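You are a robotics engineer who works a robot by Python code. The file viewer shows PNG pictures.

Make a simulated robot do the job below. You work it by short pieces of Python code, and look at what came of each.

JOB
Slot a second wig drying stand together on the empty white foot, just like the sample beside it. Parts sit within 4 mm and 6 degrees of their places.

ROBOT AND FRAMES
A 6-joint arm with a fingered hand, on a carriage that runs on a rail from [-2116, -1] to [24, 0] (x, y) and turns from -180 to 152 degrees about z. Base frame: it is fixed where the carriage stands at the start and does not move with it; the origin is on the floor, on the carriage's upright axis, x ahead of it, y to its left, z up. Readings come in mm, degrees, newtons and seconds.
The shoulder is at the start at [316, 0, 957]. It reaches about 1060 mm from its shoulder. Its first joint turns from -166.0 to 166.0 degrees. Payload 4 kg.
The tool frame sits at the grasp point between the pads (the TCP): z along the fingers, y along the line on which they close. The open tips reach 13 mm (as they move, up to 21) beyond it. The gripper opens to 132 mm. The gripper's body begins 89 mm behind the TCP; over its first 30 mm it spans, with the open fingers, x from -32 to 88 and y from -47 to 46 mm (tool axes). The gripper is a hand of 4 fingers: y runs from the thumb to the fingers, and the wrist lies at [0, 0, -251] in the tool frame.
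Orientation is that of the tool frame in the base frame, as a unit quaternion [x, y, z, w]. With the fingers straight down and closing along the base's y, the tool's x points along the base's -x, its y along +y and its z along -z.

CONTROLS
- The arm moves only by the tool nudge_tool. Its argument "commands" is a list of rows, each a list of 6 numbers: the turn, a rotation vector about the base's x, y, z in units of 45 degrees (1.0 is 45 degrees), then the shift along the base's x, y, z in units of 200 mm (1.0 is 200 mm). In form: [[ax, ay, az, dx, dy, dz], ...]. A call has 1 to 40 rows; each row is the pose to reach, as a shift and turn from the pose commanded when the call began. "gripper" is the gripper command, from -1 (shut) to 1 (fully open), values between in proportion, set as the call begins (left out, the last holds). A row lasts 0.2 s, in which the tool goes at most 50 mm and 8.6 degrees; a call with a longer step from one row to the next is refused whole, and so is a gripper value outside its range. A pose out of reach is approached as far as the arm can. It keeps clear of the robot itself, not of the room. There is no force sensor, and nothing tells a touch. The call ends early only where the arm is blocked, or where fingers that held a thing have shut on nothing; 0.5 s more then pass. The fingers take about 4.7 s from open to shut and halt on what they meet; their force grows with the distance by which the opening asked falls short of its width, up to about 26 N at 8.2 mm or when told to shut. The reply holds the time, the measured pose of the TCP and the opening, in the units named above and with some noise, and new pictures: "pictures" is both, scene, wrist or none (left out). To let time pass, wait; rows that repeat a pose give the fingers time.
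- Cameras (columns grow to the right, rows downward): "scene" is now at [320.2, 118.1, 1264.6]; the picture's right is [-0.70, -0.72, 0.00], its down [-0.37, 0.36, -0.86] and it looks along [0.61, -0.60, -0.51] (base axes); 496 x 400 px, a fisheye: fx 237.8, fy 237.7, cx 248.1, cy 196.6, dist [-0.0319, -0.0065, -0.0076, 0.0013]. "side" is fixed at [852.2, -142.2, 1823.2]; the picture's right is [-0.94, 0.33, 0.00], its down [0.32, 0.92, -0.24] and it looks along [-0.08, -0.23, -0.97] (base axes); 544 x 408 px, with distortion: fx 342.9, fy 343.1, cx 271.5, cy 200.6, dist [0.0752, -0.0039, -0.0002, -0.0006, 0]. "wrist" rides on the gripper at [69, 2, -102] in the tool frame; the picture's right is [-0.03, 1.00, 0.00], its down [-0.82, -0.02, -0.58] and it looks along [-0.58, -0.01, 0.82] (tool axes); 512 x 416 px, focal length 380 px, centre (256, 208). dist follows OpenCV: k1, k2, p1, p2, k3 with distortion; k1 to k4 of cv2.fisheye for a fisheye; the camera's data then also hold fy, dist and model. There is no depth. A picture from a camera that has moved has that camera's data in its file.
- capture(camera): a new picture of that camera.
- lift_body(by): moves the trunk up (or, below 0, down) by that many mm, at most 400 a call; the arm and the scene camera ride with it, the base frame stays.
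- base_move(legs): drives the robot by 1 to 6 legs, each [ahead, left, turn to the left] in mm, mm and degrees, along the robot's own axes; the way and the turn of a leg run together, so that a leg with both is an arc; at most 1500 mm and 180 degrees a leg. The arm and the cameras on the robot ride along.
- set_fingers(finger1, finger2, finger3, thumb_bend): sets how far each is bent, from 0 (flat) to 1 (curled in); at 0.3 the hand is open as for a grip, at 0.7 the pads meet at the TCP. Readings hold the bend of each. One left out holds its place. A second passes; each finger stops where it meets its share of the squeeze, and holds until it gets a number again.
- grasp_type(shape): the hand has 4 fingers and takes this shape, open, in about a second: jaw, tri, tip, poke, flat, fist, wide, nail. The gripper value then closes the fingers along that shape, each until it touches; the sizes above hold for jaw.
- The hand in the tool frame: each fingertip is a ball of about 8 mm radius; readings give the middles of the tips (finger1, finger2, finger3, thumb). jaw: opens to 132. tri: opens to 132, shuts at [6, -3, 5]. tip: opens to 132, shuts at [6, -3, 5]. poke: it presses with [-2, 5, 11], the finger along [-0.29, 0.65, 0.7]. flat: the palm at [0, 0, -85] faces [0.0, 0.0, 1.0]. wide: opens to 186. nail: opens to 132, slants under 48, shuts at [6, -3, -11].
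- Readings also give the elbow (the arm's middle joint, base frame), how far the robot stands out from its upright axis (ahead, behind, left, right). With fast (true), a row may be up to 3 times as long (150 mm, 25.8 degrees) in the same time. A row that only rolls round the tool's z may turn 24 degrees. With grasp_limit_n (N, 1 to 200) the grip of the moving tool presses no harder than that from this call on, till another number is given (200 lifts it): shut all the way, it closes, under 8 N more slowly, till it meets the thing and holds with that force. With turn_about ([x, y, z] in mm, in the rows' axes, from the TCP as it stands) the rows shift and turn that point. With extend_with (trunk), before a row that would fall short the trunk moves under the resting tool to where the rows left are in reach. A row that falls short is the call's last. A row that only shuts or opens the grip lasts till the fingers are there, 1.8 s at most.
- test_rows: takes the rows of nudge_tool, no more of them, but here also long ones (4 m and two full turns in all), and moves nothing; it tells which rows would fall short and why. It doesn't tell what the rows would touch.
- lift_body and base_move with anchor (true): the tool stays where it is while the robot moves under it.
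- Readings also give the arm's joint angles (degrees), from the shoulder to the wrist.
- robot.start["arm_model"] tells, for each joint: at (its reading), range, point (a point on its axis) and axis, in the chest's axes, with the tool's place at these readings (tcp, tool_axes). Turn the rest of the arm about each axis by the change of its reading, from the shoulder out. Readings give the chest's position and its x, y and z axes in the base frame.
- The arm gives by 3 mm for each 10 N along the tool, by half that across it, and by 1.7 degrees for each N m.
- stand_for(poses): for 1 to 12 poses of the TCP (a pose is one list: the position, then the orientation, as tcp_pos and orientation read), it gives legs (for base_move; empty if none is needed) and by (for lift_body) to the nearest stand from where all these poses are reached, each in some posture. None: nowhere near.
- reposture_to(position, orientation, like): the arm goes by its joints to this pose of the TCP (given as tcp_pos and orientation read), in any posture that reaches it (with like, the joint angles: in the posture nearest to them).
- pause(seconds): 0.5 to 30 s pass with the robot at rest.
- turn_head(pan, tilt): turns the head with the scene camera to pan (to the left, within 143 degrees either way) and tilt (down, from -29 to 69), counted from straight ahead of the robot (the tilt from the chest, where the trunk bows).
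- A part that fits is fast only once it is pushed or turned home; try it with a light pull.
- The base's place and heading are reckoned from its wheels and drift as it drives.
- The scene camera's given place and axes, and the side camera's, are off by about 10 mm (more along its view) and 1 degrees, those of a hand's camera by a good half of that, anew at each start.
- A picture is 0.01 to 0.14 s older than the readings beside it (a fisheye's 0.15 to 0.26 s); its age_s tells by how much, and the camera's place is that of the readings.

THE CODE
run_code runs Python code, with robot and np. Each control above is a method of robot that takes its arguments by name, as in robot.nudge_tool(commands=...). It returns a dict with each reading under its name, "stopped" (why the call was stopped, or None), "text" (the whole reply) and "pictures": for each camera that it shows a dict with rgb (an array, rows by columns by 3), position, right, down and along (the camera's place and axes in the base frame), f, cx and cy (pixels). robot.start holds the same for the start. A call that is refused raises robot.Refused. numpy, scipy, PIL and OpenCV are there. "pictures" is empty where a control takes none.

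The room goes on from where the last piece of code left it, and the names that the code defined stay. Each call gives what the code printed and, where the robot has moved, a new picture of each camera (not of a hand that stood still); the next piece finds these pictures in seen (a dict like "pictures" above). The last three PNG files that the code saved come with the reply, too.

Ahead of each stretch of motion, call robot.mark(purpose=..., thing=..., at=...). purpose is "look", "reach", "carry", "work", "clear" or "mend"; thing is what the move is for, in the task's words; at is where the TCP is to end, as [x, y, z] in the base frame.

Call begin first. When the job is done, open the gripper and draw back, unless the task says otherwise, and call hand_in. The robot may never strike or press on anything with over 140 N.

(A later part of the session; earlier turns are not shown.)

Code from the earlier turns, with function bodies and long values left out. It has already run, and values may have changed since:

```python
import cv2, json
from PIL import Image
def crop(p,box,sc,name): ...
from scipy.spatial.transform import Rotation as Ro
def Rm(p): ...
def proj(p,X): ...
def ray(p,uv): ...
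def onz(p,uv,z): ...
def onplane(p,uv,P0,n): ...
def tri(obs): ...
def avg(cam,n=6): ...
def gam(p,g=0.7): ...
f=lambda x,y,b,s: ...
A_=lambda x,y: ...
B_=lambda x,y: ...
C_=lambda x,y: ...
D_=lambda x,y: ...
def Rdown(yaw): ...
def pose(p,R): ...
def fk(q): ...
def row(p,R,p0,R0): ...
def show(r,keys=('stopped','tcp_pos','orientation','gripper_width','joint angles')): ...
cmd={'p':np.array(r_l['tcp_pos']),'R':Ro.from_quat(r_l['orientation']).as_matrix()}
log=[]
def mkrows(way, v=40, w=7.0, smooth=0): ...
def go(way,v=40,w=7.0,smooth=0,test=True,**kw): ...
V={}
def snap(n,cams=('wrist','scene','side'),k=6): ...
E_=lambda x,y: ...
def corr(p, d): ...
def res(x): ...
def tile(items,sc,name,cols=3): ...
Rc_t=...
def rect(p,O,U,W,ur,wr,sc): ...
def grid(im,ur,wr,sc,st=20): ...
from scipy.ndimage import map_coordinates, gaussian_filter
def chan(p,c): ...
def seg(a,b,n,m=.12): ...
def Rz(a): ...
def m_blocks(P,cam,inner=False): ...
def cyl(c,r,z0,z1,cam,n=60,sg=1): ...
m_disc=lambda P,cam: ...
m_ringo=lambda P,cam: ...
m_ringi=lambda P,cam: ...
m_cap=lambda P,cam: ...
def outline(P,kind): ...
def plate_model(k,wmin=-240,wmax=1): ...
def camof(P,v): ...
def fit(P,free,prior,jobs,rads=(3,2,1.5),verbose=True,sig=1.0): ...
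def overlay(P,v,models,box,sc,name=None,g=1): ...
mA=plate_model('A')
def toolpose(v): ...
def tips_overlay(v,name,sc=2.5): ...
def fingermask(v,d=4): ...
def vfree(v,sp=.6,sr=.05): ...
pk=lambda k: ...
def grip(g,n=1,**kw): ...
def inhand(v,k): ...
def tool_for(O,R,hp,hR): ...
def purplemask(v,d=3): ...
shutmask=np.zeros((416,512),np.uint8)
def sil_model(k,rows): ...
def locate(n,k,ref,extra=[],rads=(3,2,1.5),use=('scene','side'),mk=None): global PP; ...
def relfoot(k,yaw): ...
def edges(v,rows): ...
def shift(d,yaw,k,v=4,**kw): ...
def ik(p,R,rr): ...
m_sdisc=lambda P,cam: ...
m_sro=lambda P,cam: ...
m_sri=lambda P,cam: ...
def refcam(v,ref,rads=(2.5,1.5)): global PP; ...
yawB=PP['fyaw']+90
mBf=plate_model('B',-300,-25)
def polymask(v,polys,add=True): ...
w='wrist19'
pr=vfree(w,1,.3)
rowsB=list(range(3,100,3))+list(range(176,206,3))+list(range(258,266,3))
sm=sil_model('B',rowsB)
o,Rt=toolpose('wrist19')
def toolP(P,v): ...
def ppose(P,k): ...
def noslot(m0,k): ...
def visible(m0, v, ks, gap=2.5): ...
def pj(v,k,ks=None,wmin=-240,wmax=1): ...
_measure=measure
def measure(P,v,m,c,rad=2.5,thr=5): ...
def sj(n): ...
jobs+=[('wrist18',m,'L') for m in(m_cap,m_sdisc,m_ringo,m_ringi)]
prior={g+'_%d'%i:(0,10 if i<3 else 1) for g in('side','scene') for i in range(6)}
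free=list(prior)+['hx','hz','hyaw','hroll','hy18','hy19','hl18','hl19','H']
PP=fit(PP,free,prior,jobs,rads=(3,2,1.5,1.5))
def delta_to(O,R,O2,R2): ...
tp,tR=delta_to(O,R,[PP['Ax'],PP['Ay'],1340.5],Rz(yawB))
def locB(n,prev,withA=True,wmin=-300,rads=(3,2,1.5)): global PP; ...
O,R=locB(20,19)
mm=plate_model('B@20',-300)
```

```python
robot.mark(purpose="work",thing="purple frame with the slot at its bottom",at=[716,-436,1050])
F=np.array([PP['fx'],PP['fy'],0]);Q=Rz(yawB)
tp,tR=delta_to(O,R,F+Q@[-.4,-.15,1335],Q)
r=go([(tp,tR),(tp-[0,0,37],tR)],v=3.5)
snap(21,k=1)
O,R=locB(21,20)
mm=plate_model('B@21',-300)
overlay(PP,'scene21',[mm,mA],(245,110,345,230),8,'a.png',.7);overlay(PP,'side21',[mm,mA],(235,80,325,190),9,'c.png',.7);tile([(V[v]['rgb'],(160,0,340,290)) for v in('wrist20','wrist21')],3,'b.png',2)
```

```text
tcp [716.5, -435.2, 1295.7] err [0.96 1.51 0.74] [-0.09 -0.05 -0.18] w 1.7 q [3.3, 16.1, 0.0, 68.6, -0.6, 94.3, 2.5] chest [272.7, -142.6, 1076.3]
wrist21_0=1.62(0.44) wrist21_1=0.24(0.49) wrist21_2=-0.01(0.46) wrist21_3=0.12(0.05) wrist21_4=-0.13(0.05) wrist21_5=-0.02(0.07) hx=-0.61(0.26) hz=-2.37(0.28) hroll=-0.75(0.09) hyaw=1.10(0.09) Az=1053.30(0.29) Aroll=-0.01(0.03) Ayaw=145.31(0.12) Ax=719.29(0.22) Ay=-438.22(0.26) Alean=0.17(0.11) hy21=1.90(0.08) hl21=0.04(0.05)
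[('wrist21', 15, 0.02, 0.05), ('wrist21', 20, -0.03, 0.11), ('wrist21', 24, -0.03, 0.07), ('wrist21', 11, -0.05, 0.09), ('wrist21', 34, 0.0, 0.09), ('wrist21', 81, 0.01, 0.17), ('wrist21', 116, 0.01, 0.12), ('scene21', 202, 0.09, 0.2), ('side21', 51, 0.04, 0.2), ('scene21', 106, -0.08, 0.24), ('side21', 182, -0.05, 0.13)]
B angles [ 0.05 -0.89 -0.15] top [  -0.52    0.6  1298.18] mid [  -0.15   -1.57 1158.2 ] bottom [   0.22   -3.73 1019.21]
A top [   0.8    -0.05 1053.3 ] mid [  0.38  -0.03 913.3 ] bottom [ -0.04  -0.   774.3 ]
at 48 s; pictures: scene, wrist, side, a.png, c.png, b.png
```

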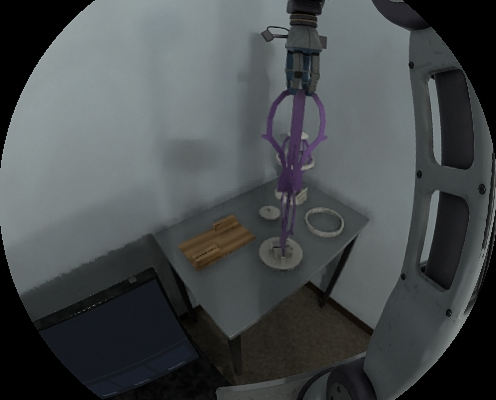

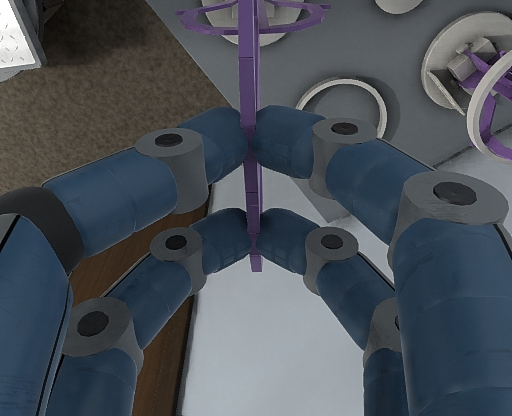

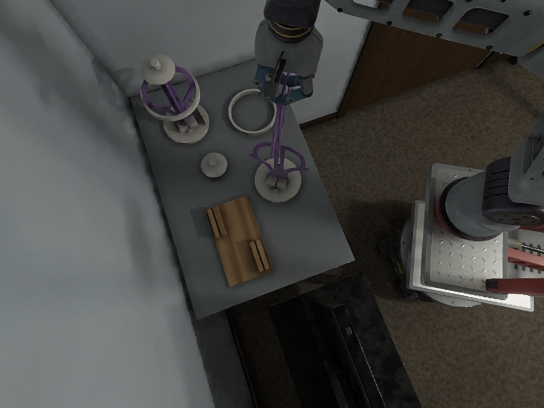

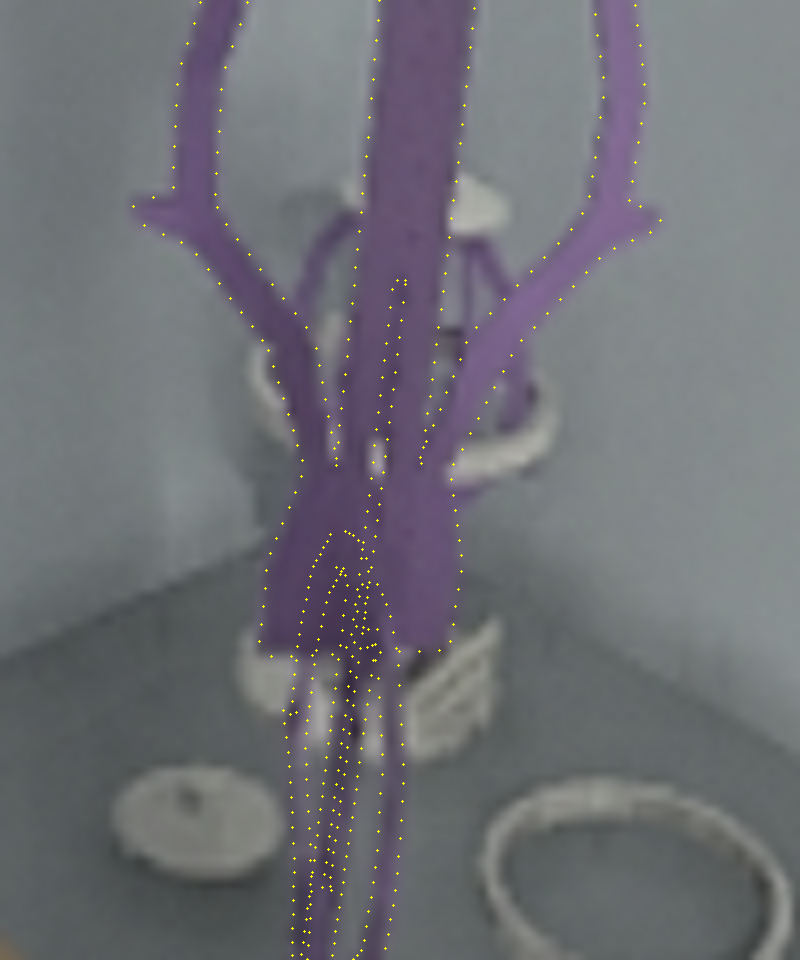

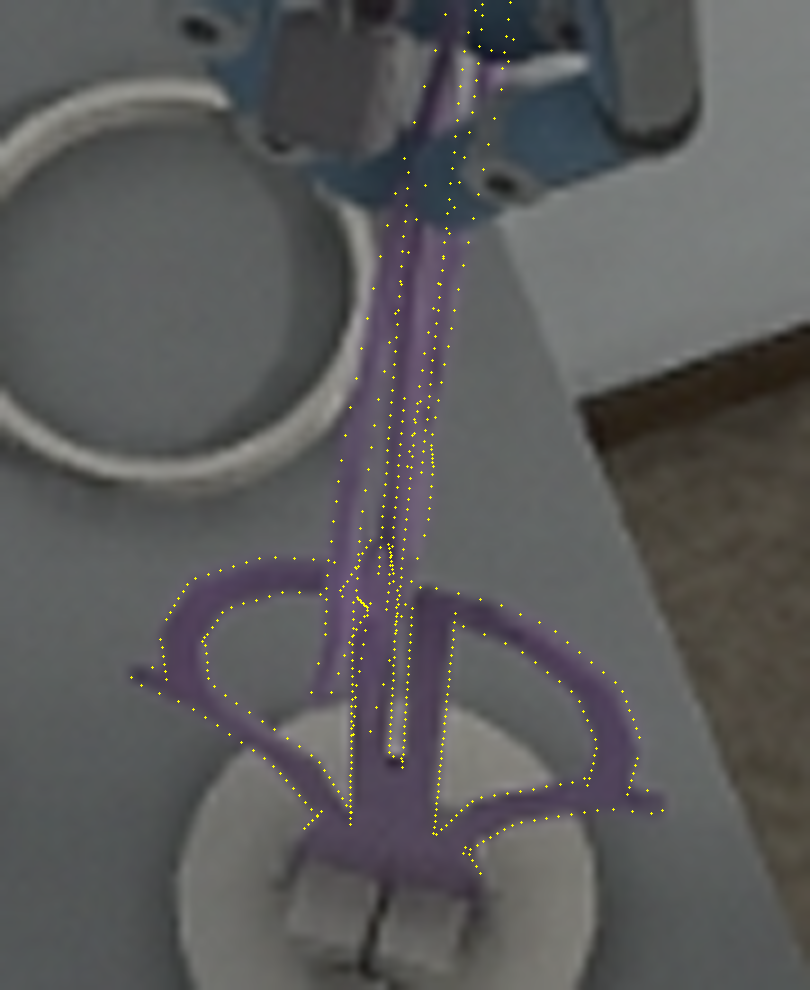

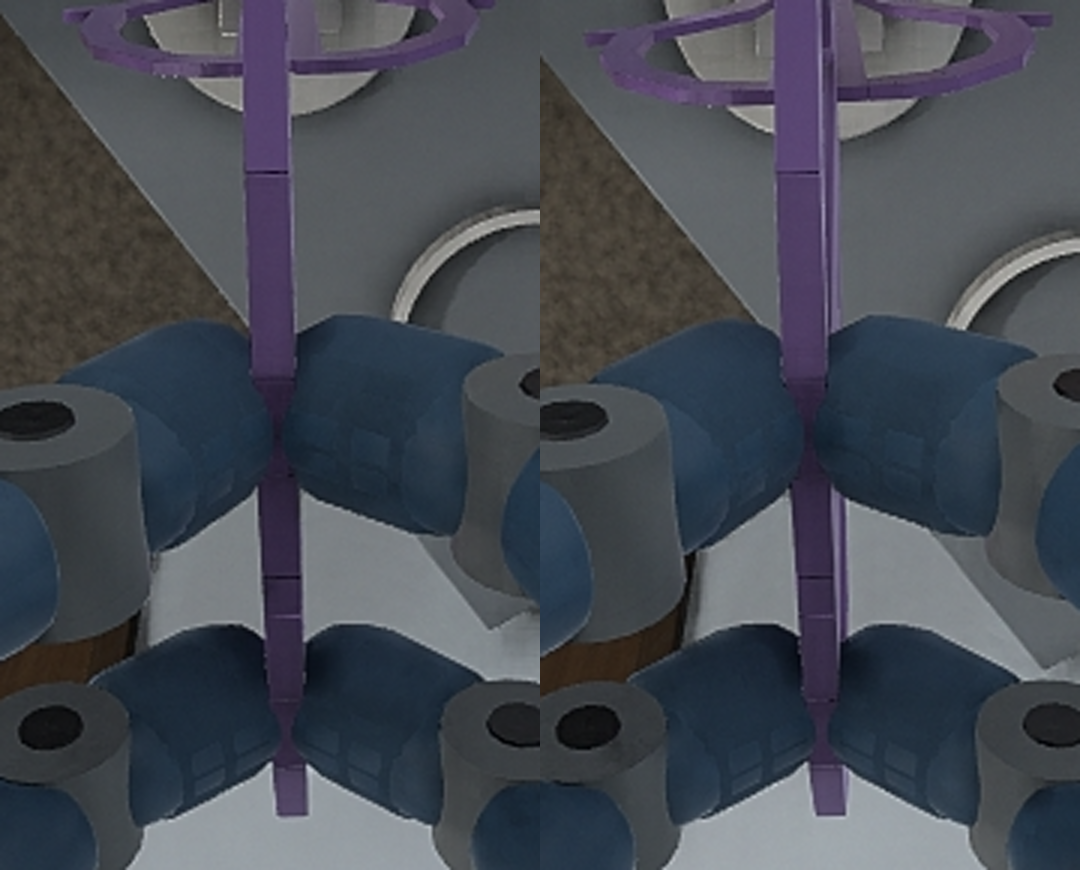

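```python
print(log[-1][1]['fingertips'],log[-2][1]['fingertips'])
tp,tR=delta_to(O,R,F+Q@[-.3,0,1280],Q)
r=go([(tp,tR),(tp-[0,0,60],tR)],v=8)
snap(22,k=1)
O,R=locB(22,21)
mm=plate_model('B@22',-300)
overlay(PP,'side22',[mm,mA],(235,90,325,200),9,'c.png',.7);tile([(V[v]['rgb'],(160,0,340,290)) for v in('wrist21','wrist22')],3,'b.png',2)
```

```text
[[17.9, 9.1, 3.2], [-18.0, 9.2, 4.4], [-18.8, -4.8, 5.1], [17.7, -4.3, 3.5]] [[17.9, 9.1, 3.8], [-18.0, 9.2, 4.4], [-18.0, -4.4, 4.0], [18.5, -4.3, 4.3]]
tcp [717.1, -436.9, 1217.1] err [ 0.98 -0.05  0.27] [ 0.23  0.01 -0.03] w 1.7 q [3.3, 15.8, 0.0, 80.9, -0.5, 83.3, 2.6] chest [272.7, -142.6, 1076.3]
wrist22_0=0.29(0.46) wrist22_1=0.30(0.49) wrist22_2=-0.01(0.44) wrist22_3=0.02(0.07) wrist22_4=-0.05(0.05) wrist22_5=0.04(0.07) hx=-0.63(0.26) hz=-2.42(0.28) hroll=-0.78(0.09) hyaw=1.17(0.09) Az=1053.30(0.28) Aroll=-0.01(0.03) Ayaw=145.31(0.11) Ax=718.61(0.23) Ay=-439.40(0.28) Alean=-0.08(0.10) hy22=1.91(0.07) hl22=-0.05(0.06)
[('wrist22', 18, -0.04, 0.09), ('wrist22', 14, 0.05, 0.08), ('wrist22', 16, -0.01, 0.09), ('wrist22', 15, -0.01, 0.07), ('wrist22', 32, 0.01, 0.07), ('wrist22', 79, 0.04, 0.22), ('wrist22', 152, 0.01, 0.11), ('scene22', 191, 0.07, 0.21), ('side22', 29, 0.01, 0.15), ('scene22', 67, -0.02, 0.19), ('side22', 169, -0.02, 0.17)]
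B angles [ 0.13  0.04 -0.23] top [  -0.42   -0.59 1219.78] mid [   0.14   -0.49 1079.78] bottom [  0.7   -0.4  940.78]
A top [  -0.56   -0.16 1053.3 ] mid [ -0.36  -0.13 913.3 ] bottom [ -0.16  -0.11 774.3 ]
at 50 s; pictures: scene, wrist, side, c.png, b.png
```

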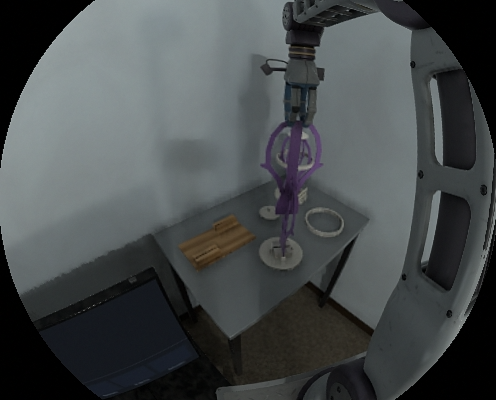

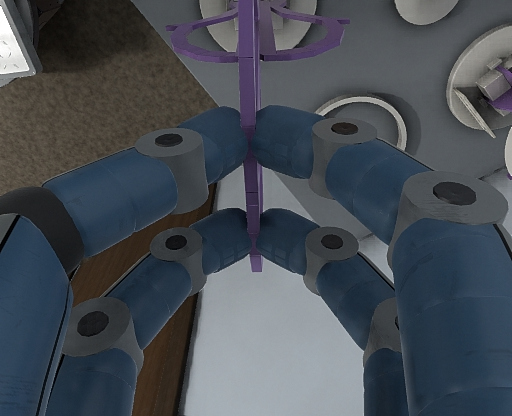

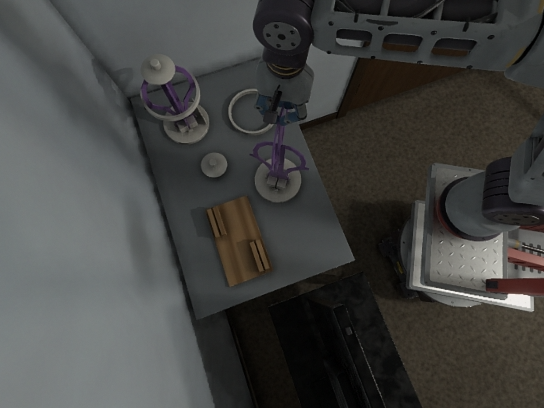

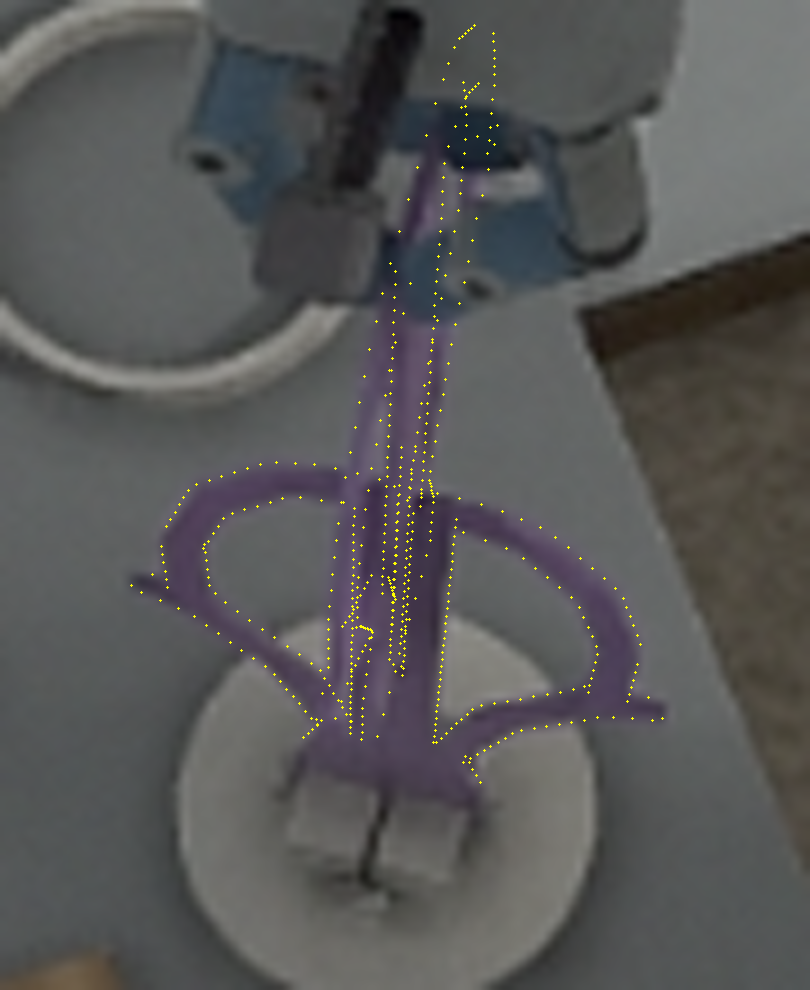

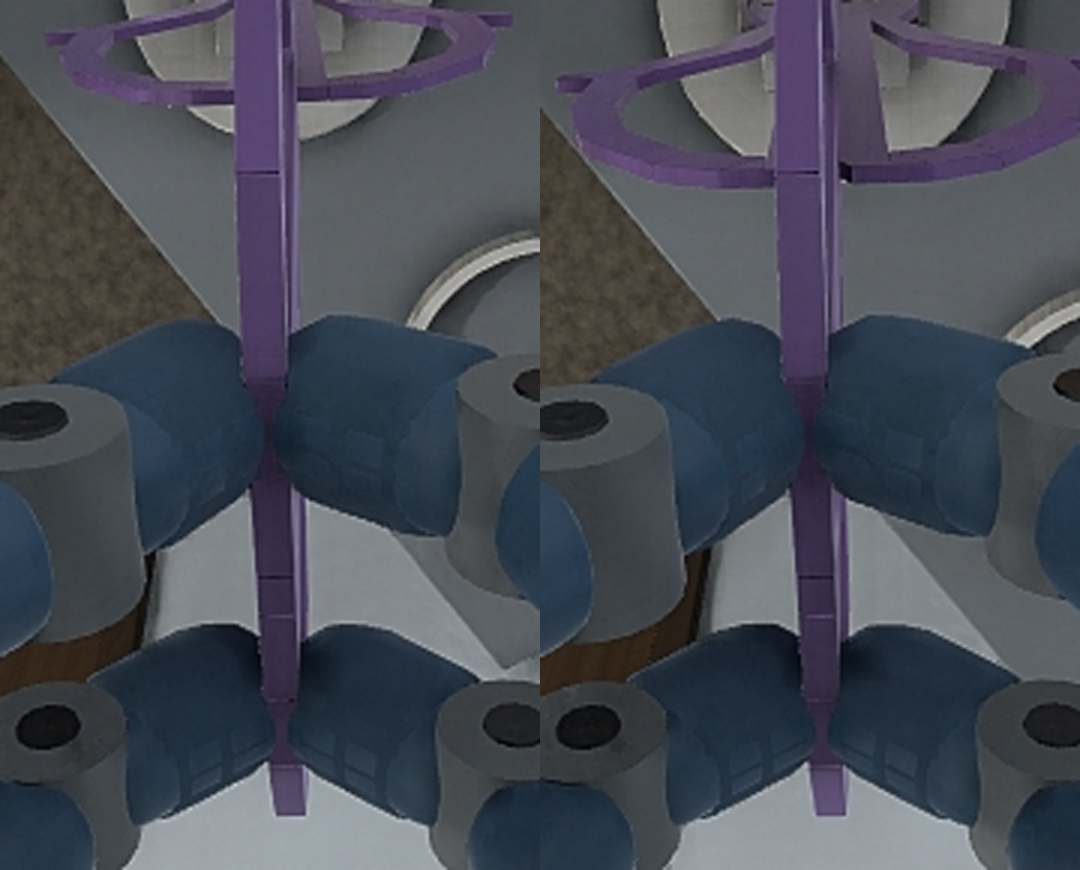

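```python
def slip(v,v0):
    a=chan(V[v0],'L')[185:215,247:258].astype(np.float32);b=chan(V[v],'L')[165:245,242:263].astype(np.float32)
    m=cv2.matchTemplate(b,a,cv2.TM_CCOEFF_NORMED);j=np.unravel_index(m.argmax(),m.shape)
    e=lambda v:np.where(chan(V[v],'P')[250:330,254:260].mean(1)>10)[0].max()
    return j[0]-20,j[1]-5,round(float(m.max()),2),e(v)-e(v0)
tp,tR=delta_to(O,R,F+Q@[-.2,-.15,1208],Q)
r=go([(tp,tR),(tp-[0,0,30],tR)],v=5)
snap(23,k=1);s_=slip('wrist23','wrist22');print(s_)
O,R=locB(23,22,rads=(3,1.5))
if abs(s_[3])<=1 and r['tcp_pos'][2]-cmd['p'][2]<3:
    r=go([(cmd['p']-[0,0,O[2]-1083],cmd['R'])],v=12)
    snap(24,k=1);print(slip('wrist24','wrist22'))
    O,R=locB(24,23)
    overlay(PP,'wrist24',[m_blocks],(190,0,320,130),8,'b.png')
```

```text
tcp [716.6, -437.0, 1175.5] err [ 0.71 -0.58  0.45] [-0.07  0.16 -0.01] w 1.7 q [3.1, 16.1, 0.0, 86.8, -1.1, 77.1, 3.0] chest [272.7, -142.6, 1076.3]
(np.int64(0), np.int64(0), 0.97, np.int64(0))
wrist23_0=1.00(0.46) wrist23_1=-0.39(0.48) wrist23_2=-0.31(0.44) wrist23_3=0.05(0.07) wrist23_4=-0.14(0.05) wrist23_5=0.05(0.07) hx=-0.56(0.25) hz=-2.49(0.28) hroll=-0.81(0.09) hyaw=1.16(0.09) Az=1053.32(0.28) Aroll=-0.01(0.03) Ayaw=145.29(0.11) Ax=718.55(0.24) Ay=-439.33(0.29) Alean=-0.11(0.10) hy23=1.93(0.07) hl23=-0.18(0.06)
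[('wrist23', 20, 0.06, 0.1), ('wrist23', 11, 0.05, 0.14), ('wrist23', 12, 0.04, 0.07), ('wrist23', 15, -0.01, 0.07), ('wrist23', 27, 0.03, 0.06), ('wrist23', 77, 0.01, 0.21), ('wrist23', 160, 0.01, 0.13), ('scene23', 171, 0.04, 0.2), ('side23', 16, -0.16, 0.2), ('scene23', 51, 0.09, 0.18), ('side23', 176, 0.06, 0.18)]
B angles [ 0.12 -0.11  0.24] top [   0.02   -0.03 1178.  ] mid [  -0.56   -0.29 1038.  ] bottom [ -1.14  -0.55 899.01]
A top [  -0.53   -0.07 1053.32] mid [ -0.26  -0.05 913.32] bottom [  0.01  -0.02 774.32]
tcp [715.8, -435.1, 1081.5] err [-0.09  1.32  1.45] [-0.07  0.16 -0.01] w 1.7 q [3.0, 19.1, 0.0, 97.2, -1.1, 63.7, 3.3] chest [272.7, -142.6, 1076.3]
(np.int64(0), np.int64(0), 0.91, np.int64(0))
wrist24_0=0.37(0.42) wrist24_1=-0.05(0.50) wrist24_2=0.79(0.38) wrist24_3=-0.01(0.09) wrist24_4=-0.11(0.06) wrist24_5=0.04(0.08) hx=-0.49(0.25) hz=-2.62(0.28) hroll=-0.86(0.09) hyaw=1.18(0.09) Az=1053.53(0.27) Aroll=-0.01(0.03) Ayaw=145.27(0.11) Ax=719.02(0.27) Ay=-438.82(0.36) Alean=0.00(0.13) hy24=1.98(0.07) hl24=-0.20(0.07)
[('wrist24', 22, 0.08, 0.18), ('wrist24', 15, -0.01, 0.17), ('wrist24', 12, 0.04, 0.06), ('wrist24', 73, -0.03, 0.27), ('wrist24', 141, 0.05, 0.15), ('scene24', 148, 0.02, 0.18), ('side24', 15, -0.25, 0.29), ('scene24', 30, 0.12, 0.24), ('side24', 169, 0.04, 0.18)]
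B angles [ 0.13 -0.05  0.17] top [   0.63    0.11 1083.61] mid [  0.22  -0.01 943.61] bottom [ -0.2   -0.14 804.61]
A top [   0.15   -0.16 1053.53] mid [  0.15  -0.14 913.53] bottom [  0.15  -0.11 774.53]
at 55 s; pictures: scene, wrist, side, b.png
```

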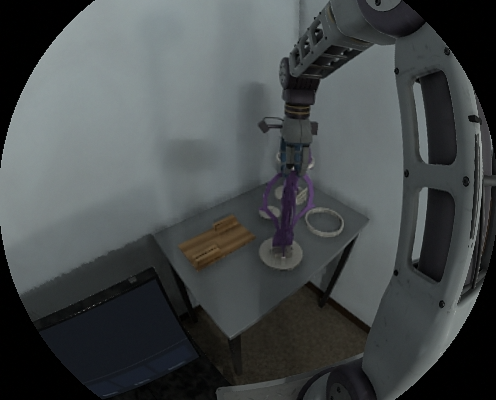

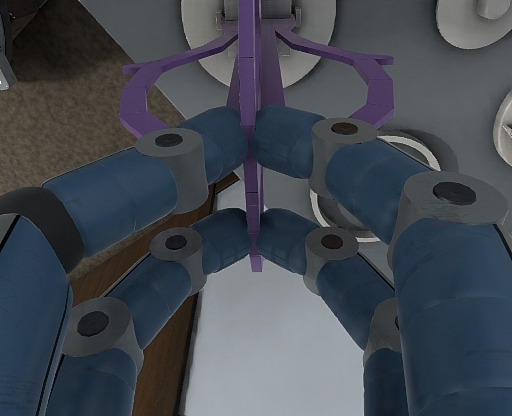

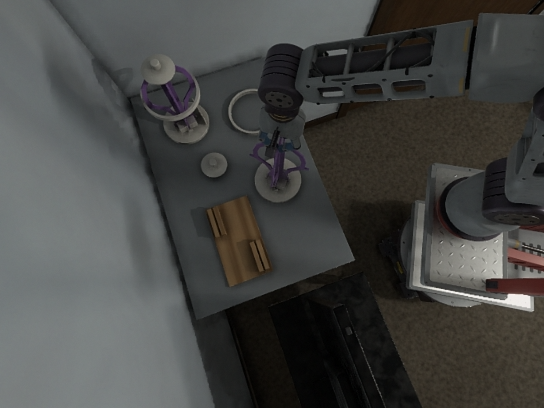

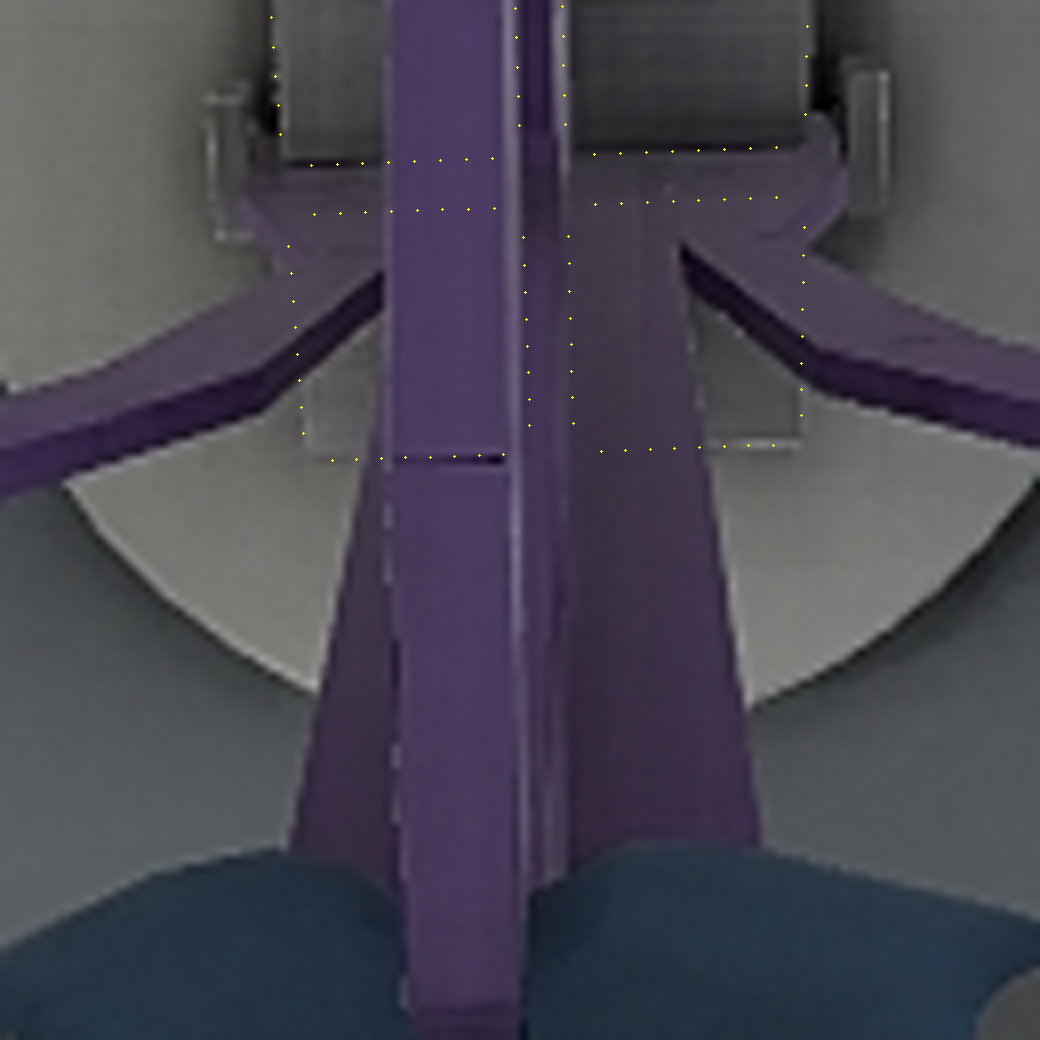

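```python
v='wrist24';I=chan(V[v],'L');Pn=chan(V[v],'P');p=camof(PP,v);Ft=np.array([PP['fx'],PP['fy'],PP['fz']])
s_=sj(24)[1];Xs=s_(PP,p['position'])[0];n=len(rowsB)
print(proj(p,Xs[n:n+5]).T,((Xs[n:n+5]-O)@R).T)
for y in(2,6,10,14):
    print(y,'L',I[y-1:y+2,220:230].mean(0).round(),I[y-1:y+2,286:296].mean(0).round())
    print('  mid L',I[y-1:y+2,255:266].mean(0).round(),'P',Pn[y-1:y+2,255:266].mean(0).round())
    print('  v',((onz(p,[(x,y) for x in(220,229,286,295,255,265)],PP['fz'])-Ft)@Q)[:,1])
```

```text
[[259.27 259.36 259.45 259.54 259.62]
 [  3.     6.     9.    12.    15.  ]] [[  16.32   13.97   11.59    9.19    6.77]
 [  -2.     -2.     -2.     -2.     -2.  ]
 [-279.   -279.   -279.   -279.   -279.  ]]
2 L [63. 61. 55. 46. 83. 88. 84. 82. 81. 80.] [76. 74. 75. 77. 83. 65. 31. 38. 40. 42.]
  mid L [ 43.  50.  48.  44. 111. 111.  50.  50.  55.  57.  58.] P [20. 22. 22. 19. 14.  9.  5.  3.  3.  4.  4.]
  v [ 32.85  24.84 -25.84 -33.83   1.71  -7.19]
6 L [58. 54. 50. 41. 75. 90. 80. 79. 77. 76.] [71. 70. 70. 71. 81. 58. 19. 24. 25. 43.]
  mid L [ 44.  51.  50.  43. 108. 112.  47.  47.  51.  55.  54.] P [20. 22. 22. 18. 13.  8.  5.  3.  3.  3.  3.]
  v [ 33.14  25.09 -25.88 -33.91   1.82  -7.12]
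10 L [66. 48. 29. 26. 60. 89. 73. 73. 71. 71.] [66. 65. 64. 66. 82. 32.  9. 11. 24. 44.]
  mid L [ 43.  49.  49.  40.  97. 109.  55.  46.  50.  54.  53.] P [20. 22. 22. 19. 14. 10.  5.  3.  2.  2.  2.]
  v [ 33.44  25.33 -25.91 -33.99   1.94  -7.05]
14 L [51. 45. 20. 11. 14. 93. 68. 69. 68. 68.] [49. 49. 49. 48. 57. 48. 45. 31. 30. 26.]
  mid L [ 39.  45.  46.  39.  84. 107.  55.  41.  43.  46.  45.] P [19. 22. 22. 20. 16. 10.  6.  3.  3.  2.  2.]
  v [ 33.74  25.59 -25.95 -34.07   2.06  -6.98]
at 55 s; pictures: none, as the robot has not moved
```

```python
p1=cmd['p']+Q@[0,.45,-2]
r=go([(p1,cmd['R']),(p1-[0,0,7],cmd['R'])],v=2)
snap(25,k=1);print(slip('wrist25','wrist24'))
O,R=locB(25,24)
overlay(PP,'wrist25',[m_blocks],(190,0,320,130),8,'b.png');
```

```text
tcp [717.2, -435.9, 1071.3] err [1.68 0.26 0.25] [-0.07  0.16 -0.01] w 1.7 q [3.0, 19.5, 0.0, 98.1, -1.2, 62.3, 3.4] chest [272.7, -142.6, 1076.3]
(np.int64(0), np.int64(0), 0.98, np.int64(0))
wrist25_0=-0.05(0.42) wrist25_1=0.37(0.50) wrist25_2=0.38(0.37) wrist25_3=-0.08(0.09) wrist25_4=-0.04(0.06) wrist25_5=0.02(0.08) hx=-0.46(0.25) hz=-2.64(0.28) hroll=-0.88(0.09) hyaw=1.10(0.10) Az=1053.60(0.27) Aroll=-0.01(0.03) Ayaw=145.26(0.11) Ax=719.23(0.28) Ay=-438.35(0.37) Alean=0.11(0.13) hy25=2.00(0.08) hl25=-0.08(0.06)
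[('wrist25', 23, 0.04, 0.15), ('wrist25', 15, 0.13, 0.28), ('wrist25', 11, -0.01, 0.08), ('wrist25', 78, -0.02, 0.25), ('wrist25', 136, 0.04, 0.15), ('scene25', 151, 0.03, 0.16), ('side25', 15, -0.4, 0.47), ('scene25', 27, 0.23, 0.3), ('side25', 162, 0.0, 0.17)]
B angles [0.05 0.07 0.23] top [   1.13    0.38 1073.71] mid [  0.57   0.54 933.72] bottom [  0.01   0.71 794.72]
A top [   0.66   -0.07 1053.6 ] mid [  0.39  -0.04 913.6 ] bottom [  0.12  -0.02 774.6 ]
at 57 s; pictures: scene, wrist, side, b.png
```

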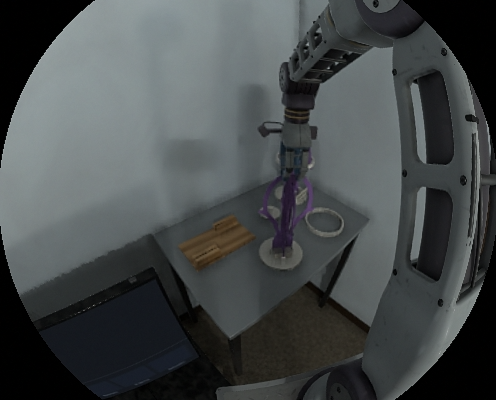

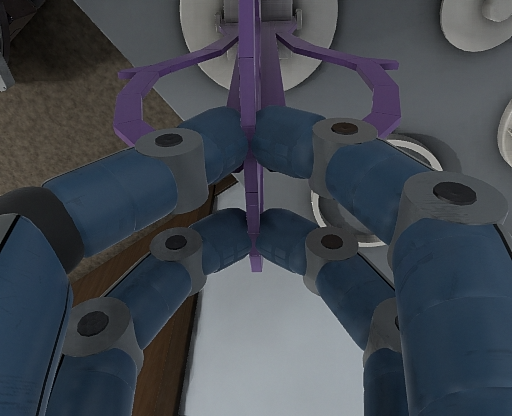

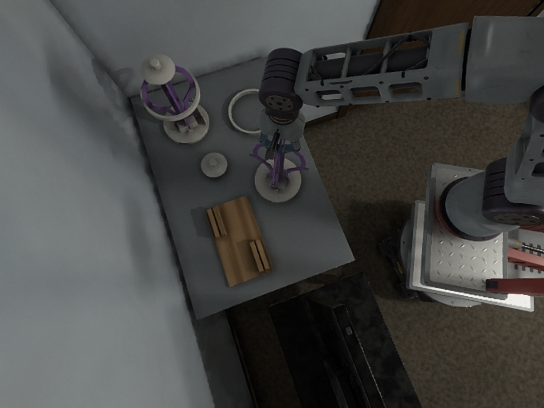

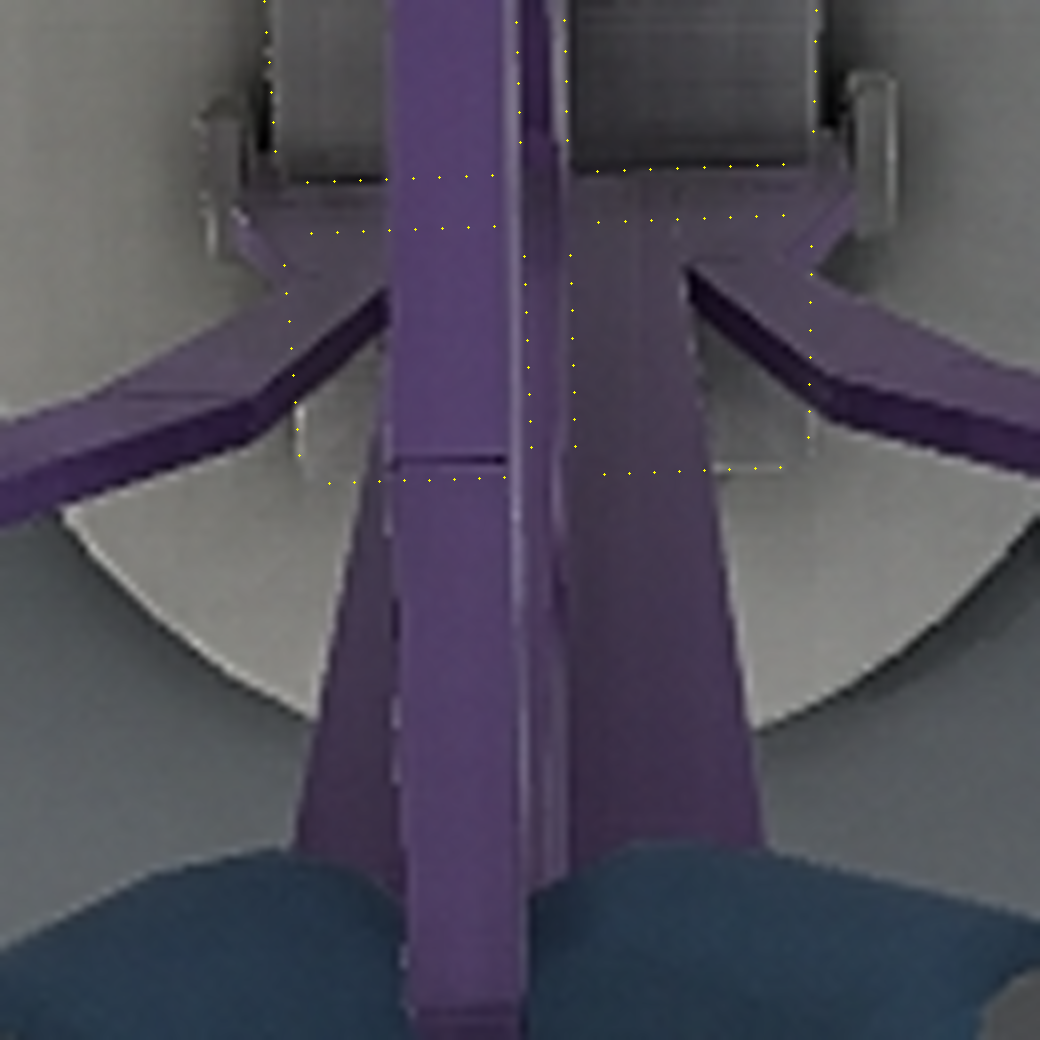

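```python
r=go([(cmd['p']+Q@[-.5,0,-23],cmd['R'])],v=4)
snap(26,k=1);print(slip('wrist26','wrist24'))
O,R=locB(26,25)
overlay(PP,'wrist26',[],(130,0,380,290),4,'b.png');
```

```text
tcp [716.2, -437.8, 1050.6] err [ 0.97 -1.23  2.55] [-0.12  0.   -0.01] w 1.7 q [3.1, 20.6, 0.0, 100.0, -1.2, 59.4, 3.3] chest [272.5, -142.5, 1076.4]
(np.int64(11), np.int64(0), 0.29, np.int64(1))
wrist26_0=1.59(0.44) wrist26_1=-1.17(0.52) wrist26_2=-0.82(0.39) wrist26_3=0.02(0.09) wrist26_4=-0.12(0.07) wrist26_5=-0.02(0.09) hx=-0.26(0.25) hz=-2.66(0.28) hroll=-0.94(0.09) hyaw=1.00(0.09) Az=1053.64(0.27) Aroll=-0.01(0.03) Ayaw=145.22(0.12) Ax=718.26(0.30) Ay=-438.83(0.41) Alean=-0.03(0.14) hy26=1.92(0.07) hl26=-0.15(0.07)
[('wrist26', 24, 0.06, 0.1), ('wrist26', 14, 0.17, 0.2), ('wrist26', 4, 0.1, 0.17), ('wrist26', 68, -0.01, 0.2), ('wrist26', 133, 0.09, 0.18), ('scene26', 145, -0.0, 0.15), ('side26', 15, -0.32, 0.42), ('scene26', 25, -0.14, 0.21), ('side26', 153, 0.03, 0.21)]
B angles [-0.03 -0.16  0.12] top [  -0.02    1.11 1053.23] mid [ -0.32   0.71 913.23] bottom [ -0.62   0.32 774.23]
A top [  -0.29    0.46 1053.64] mid [ -0.21   0.47 913.64] bottom [ -0.13   0.49 774.64]
at 59 s; pictures: scene, wrist, side, b.png
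```

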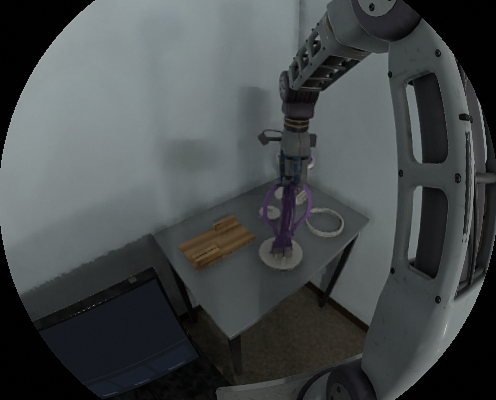

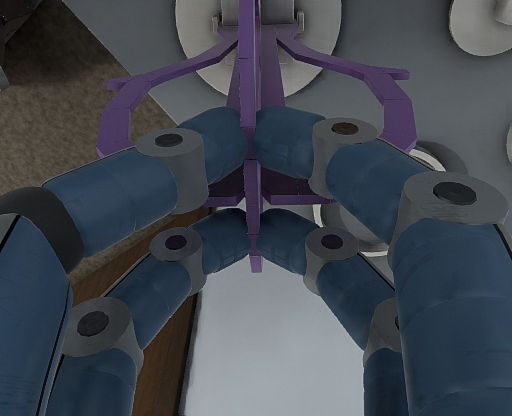

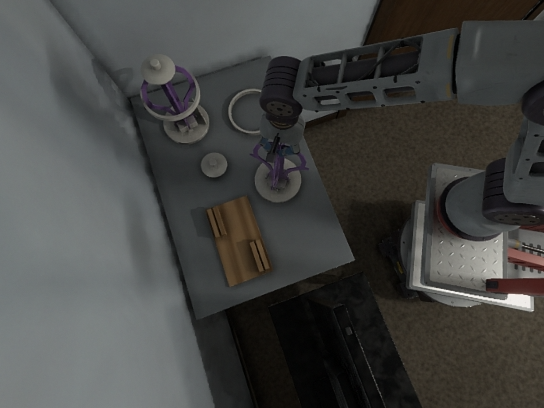

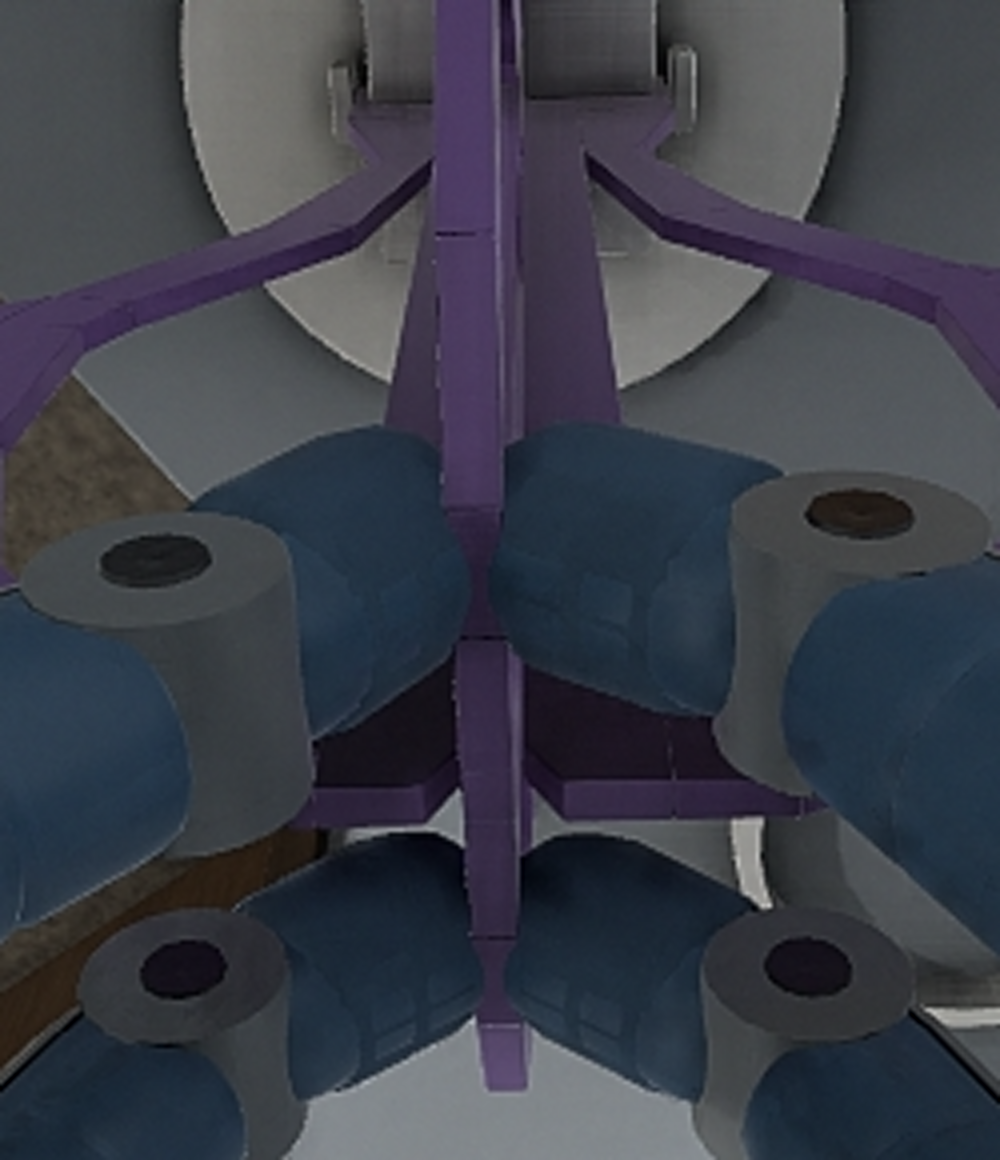

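```python
v='wrist8';p=camof(PP,v);o,Rt=toolP(PP,v)
def tray(uv,v='wrist8'):
    p=camof(PP,v);o,Rt=toolP(PP,v);return Rt.T@(p['position']-o),Rt.T@ray(p,uv)[0]
def pair(a,b,v):
    c,d1=tray(a,v);c,d2=tray(b,v);t=np.linalg.lstsq(np.c_[d1,-d2],[36,0,0],rcond=None)[0];return c+d1*t[0]
print('cam',tray((0,0))[0])
print('distal R',pair(E_(838,319),E_(807,602),v),'L',pair(E_(408,349),E_(421,606),v))
for uv in (E_(1100,480),):
    c,d=tray(uv);print('mid',[c+d*(x-c[0])/d[0] for x in(28,30,32)])
print('open31 L',pair(E_(251,353),E_(306,613),'wrist7'));c,d=tray(E_(98,836),'wrist7');print([c+d*(x-c[0])/d[0] for x in(-8,-6,-4)])
ims=[]
for v,w,U,off in(('scene19','wrist19',[1,0,0],[0,-36,0]),('scene20','wrist20',[1,0,0],[0,0,0]),('side21','wrist21',[0,1,0],[28,0,0]),('scene10','wrist10',[0,1,0],[28,0,0])):
    o,Rt=toolP(PP,w);p=dict(camof(PP,v));p['rgb']=gam(p,.6)
    ims.append(grid(rect(p,o+Rt@off,Rt@U,-Rt[:,2],(-80,100),(-20,180),3),(-80,100),(-20,180),3))
Image.fromarray(np.vstack([np.hstack(ims[:2]),np.hstack(ims[2:])])).save('a.png')
```

```text
cam [  65.42    5.18 -101.68]
distal R [ 27.71  23.17 -14.29] L [ 21.76 -21.47  -7.01]
mid [array([ 28.  ,  37.05, -44.07]), array([ 30.  ,  35.34, -47.15]), array([ 32.  ,  33.64, -50.23])]
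open31 L [ 22.17 -38.    -8.41]
[array([ -8.  , -46.56, -47.13]), array([ -6.  , -45.15, -48.62]), array([ -4.  , -43.74, -50.1 ])]
at 59 s; pictures: a.png
```

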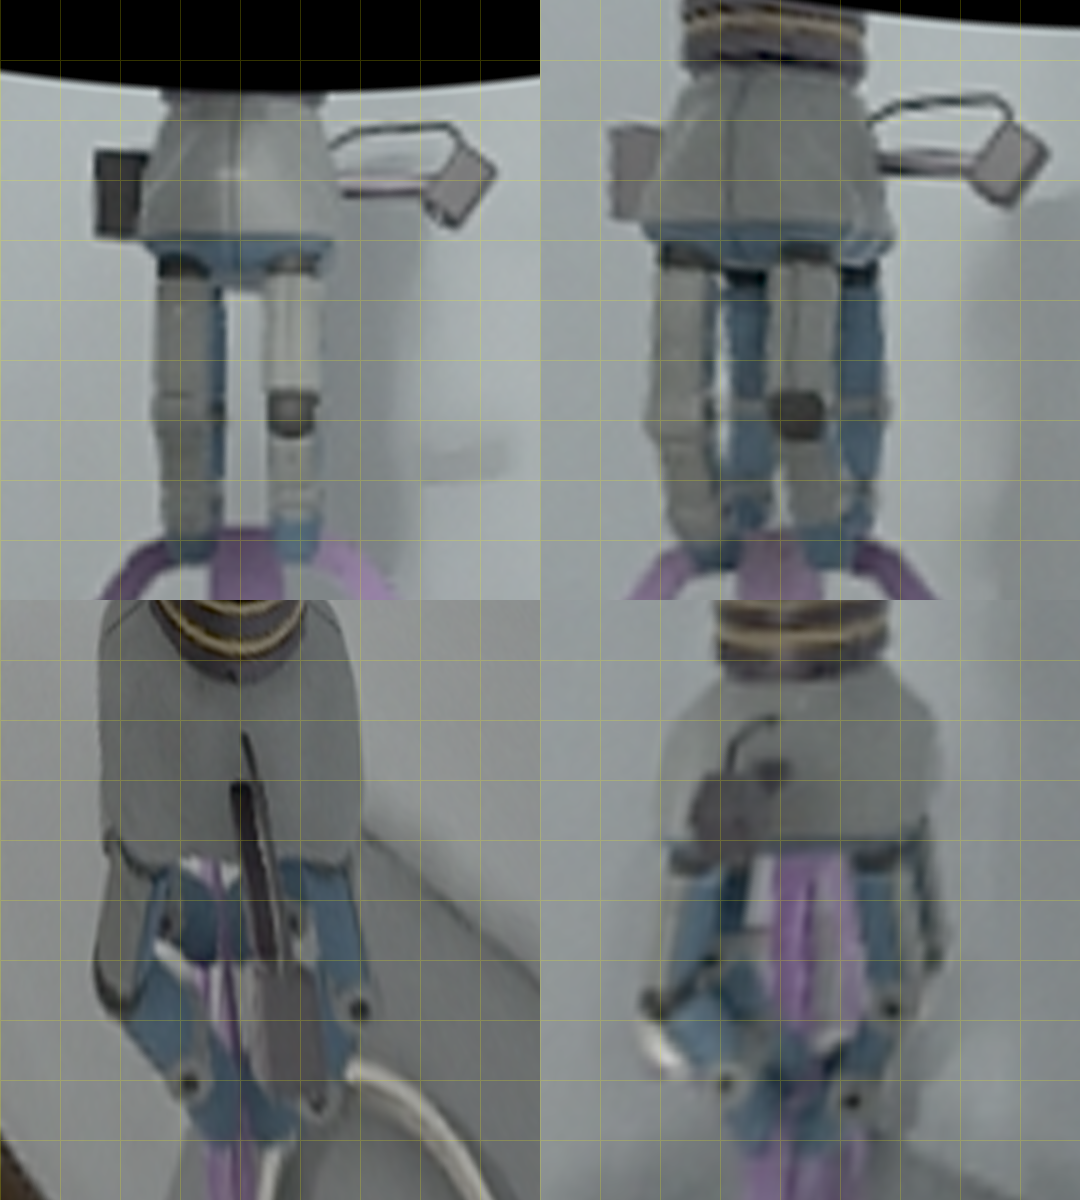

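```python
robot.mark(purpose="clear",thing="purple frame with the slot at its bottom",at=[714,-440,1088])
gw=lambda w:-1+2*w/132
r=go([(cmd['p']+[0,0,2.5],cmd['R'])],v=1.3,gripper=gw(21))
assert r['gripper_width']>15
r=go([(cmd['p']+[-1,-3,37],cmd['R'])],v=25)
snap(27,k=1)
azR=PP['fyaw']+45;eR=Rz(azR)[:,0]
def Rlean(a): return Ro.from_rotvec(-a*Rz(azR)[:,1],degrees=True).as_matrix()@Rdown(azR-90)
RR=Rlean(8);print(RR)
pinch=np.array([PP['rx'],PP['ry'],PP['tz']+11.2])-75*eR
tRing=pinch-RR@[0,0,4.4]-[1,0,.7];print(tRing)
robot.mark(purpose="reach",thing="white ring",at=[float(x) for x in tRing])
r=go([([680,-560,1075],Rdown(-100)),([648,-680,930],RR),(tRing+[0,0,45],RR)],smooth=1)
snap(28,k=1)
print(r['fingertips'])
overlay(PP,'wrist28',[m_ringo,m_ringi],(0,0,512,416),2.5,'a.png');overlay(PP,'wrist27',[],(0,0,512,416),2,'b.png');
```

```text
tcp [716.0, -436.5, 1052.0] err [0.77 0.07 1.45] [-0.07  0.16 -0.01] w 21.9 q [3.1, 20.7, 0.0, 99.8, -1.2, 59.6, 3.3] chest [272.7, -142.5, 1076.3]
tcp [715.1, -439.9, 1089.6] err [ 0.87 -0.33  2.05] [-0.12  0.   -0.01] w 21.9 q [3.5, 18.8, 0.0, 96.5, -1.1, 64.7, 2.9] chest [272.7, -142.5, 1076.3]
[[-0.18  0.97  0.14]
 [ 0.98  0.18  0.02]
 [-0.    0.14 -0.99]]
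[ 641.39 -704.75  777.38]
tcp [642.1, -705.3, 822.2] err [ 0.71 -0.55 -0.18] [ 0.18  0.12 -0.13] w 21.9 q [29.5, 52.4, 0.0, 81.4, 10.8, 43.9, -77.2] chest [272.7, -142.5, 1076.3]
[[18.6, 17.9, 4.6], [-17.8, 18.0, 5.6], [-18.3, -18.2, 4.9], [17.8, -17.9, 5.1]]
at 65 s; pictures: scene, wrist, side, a.png, b.png
```

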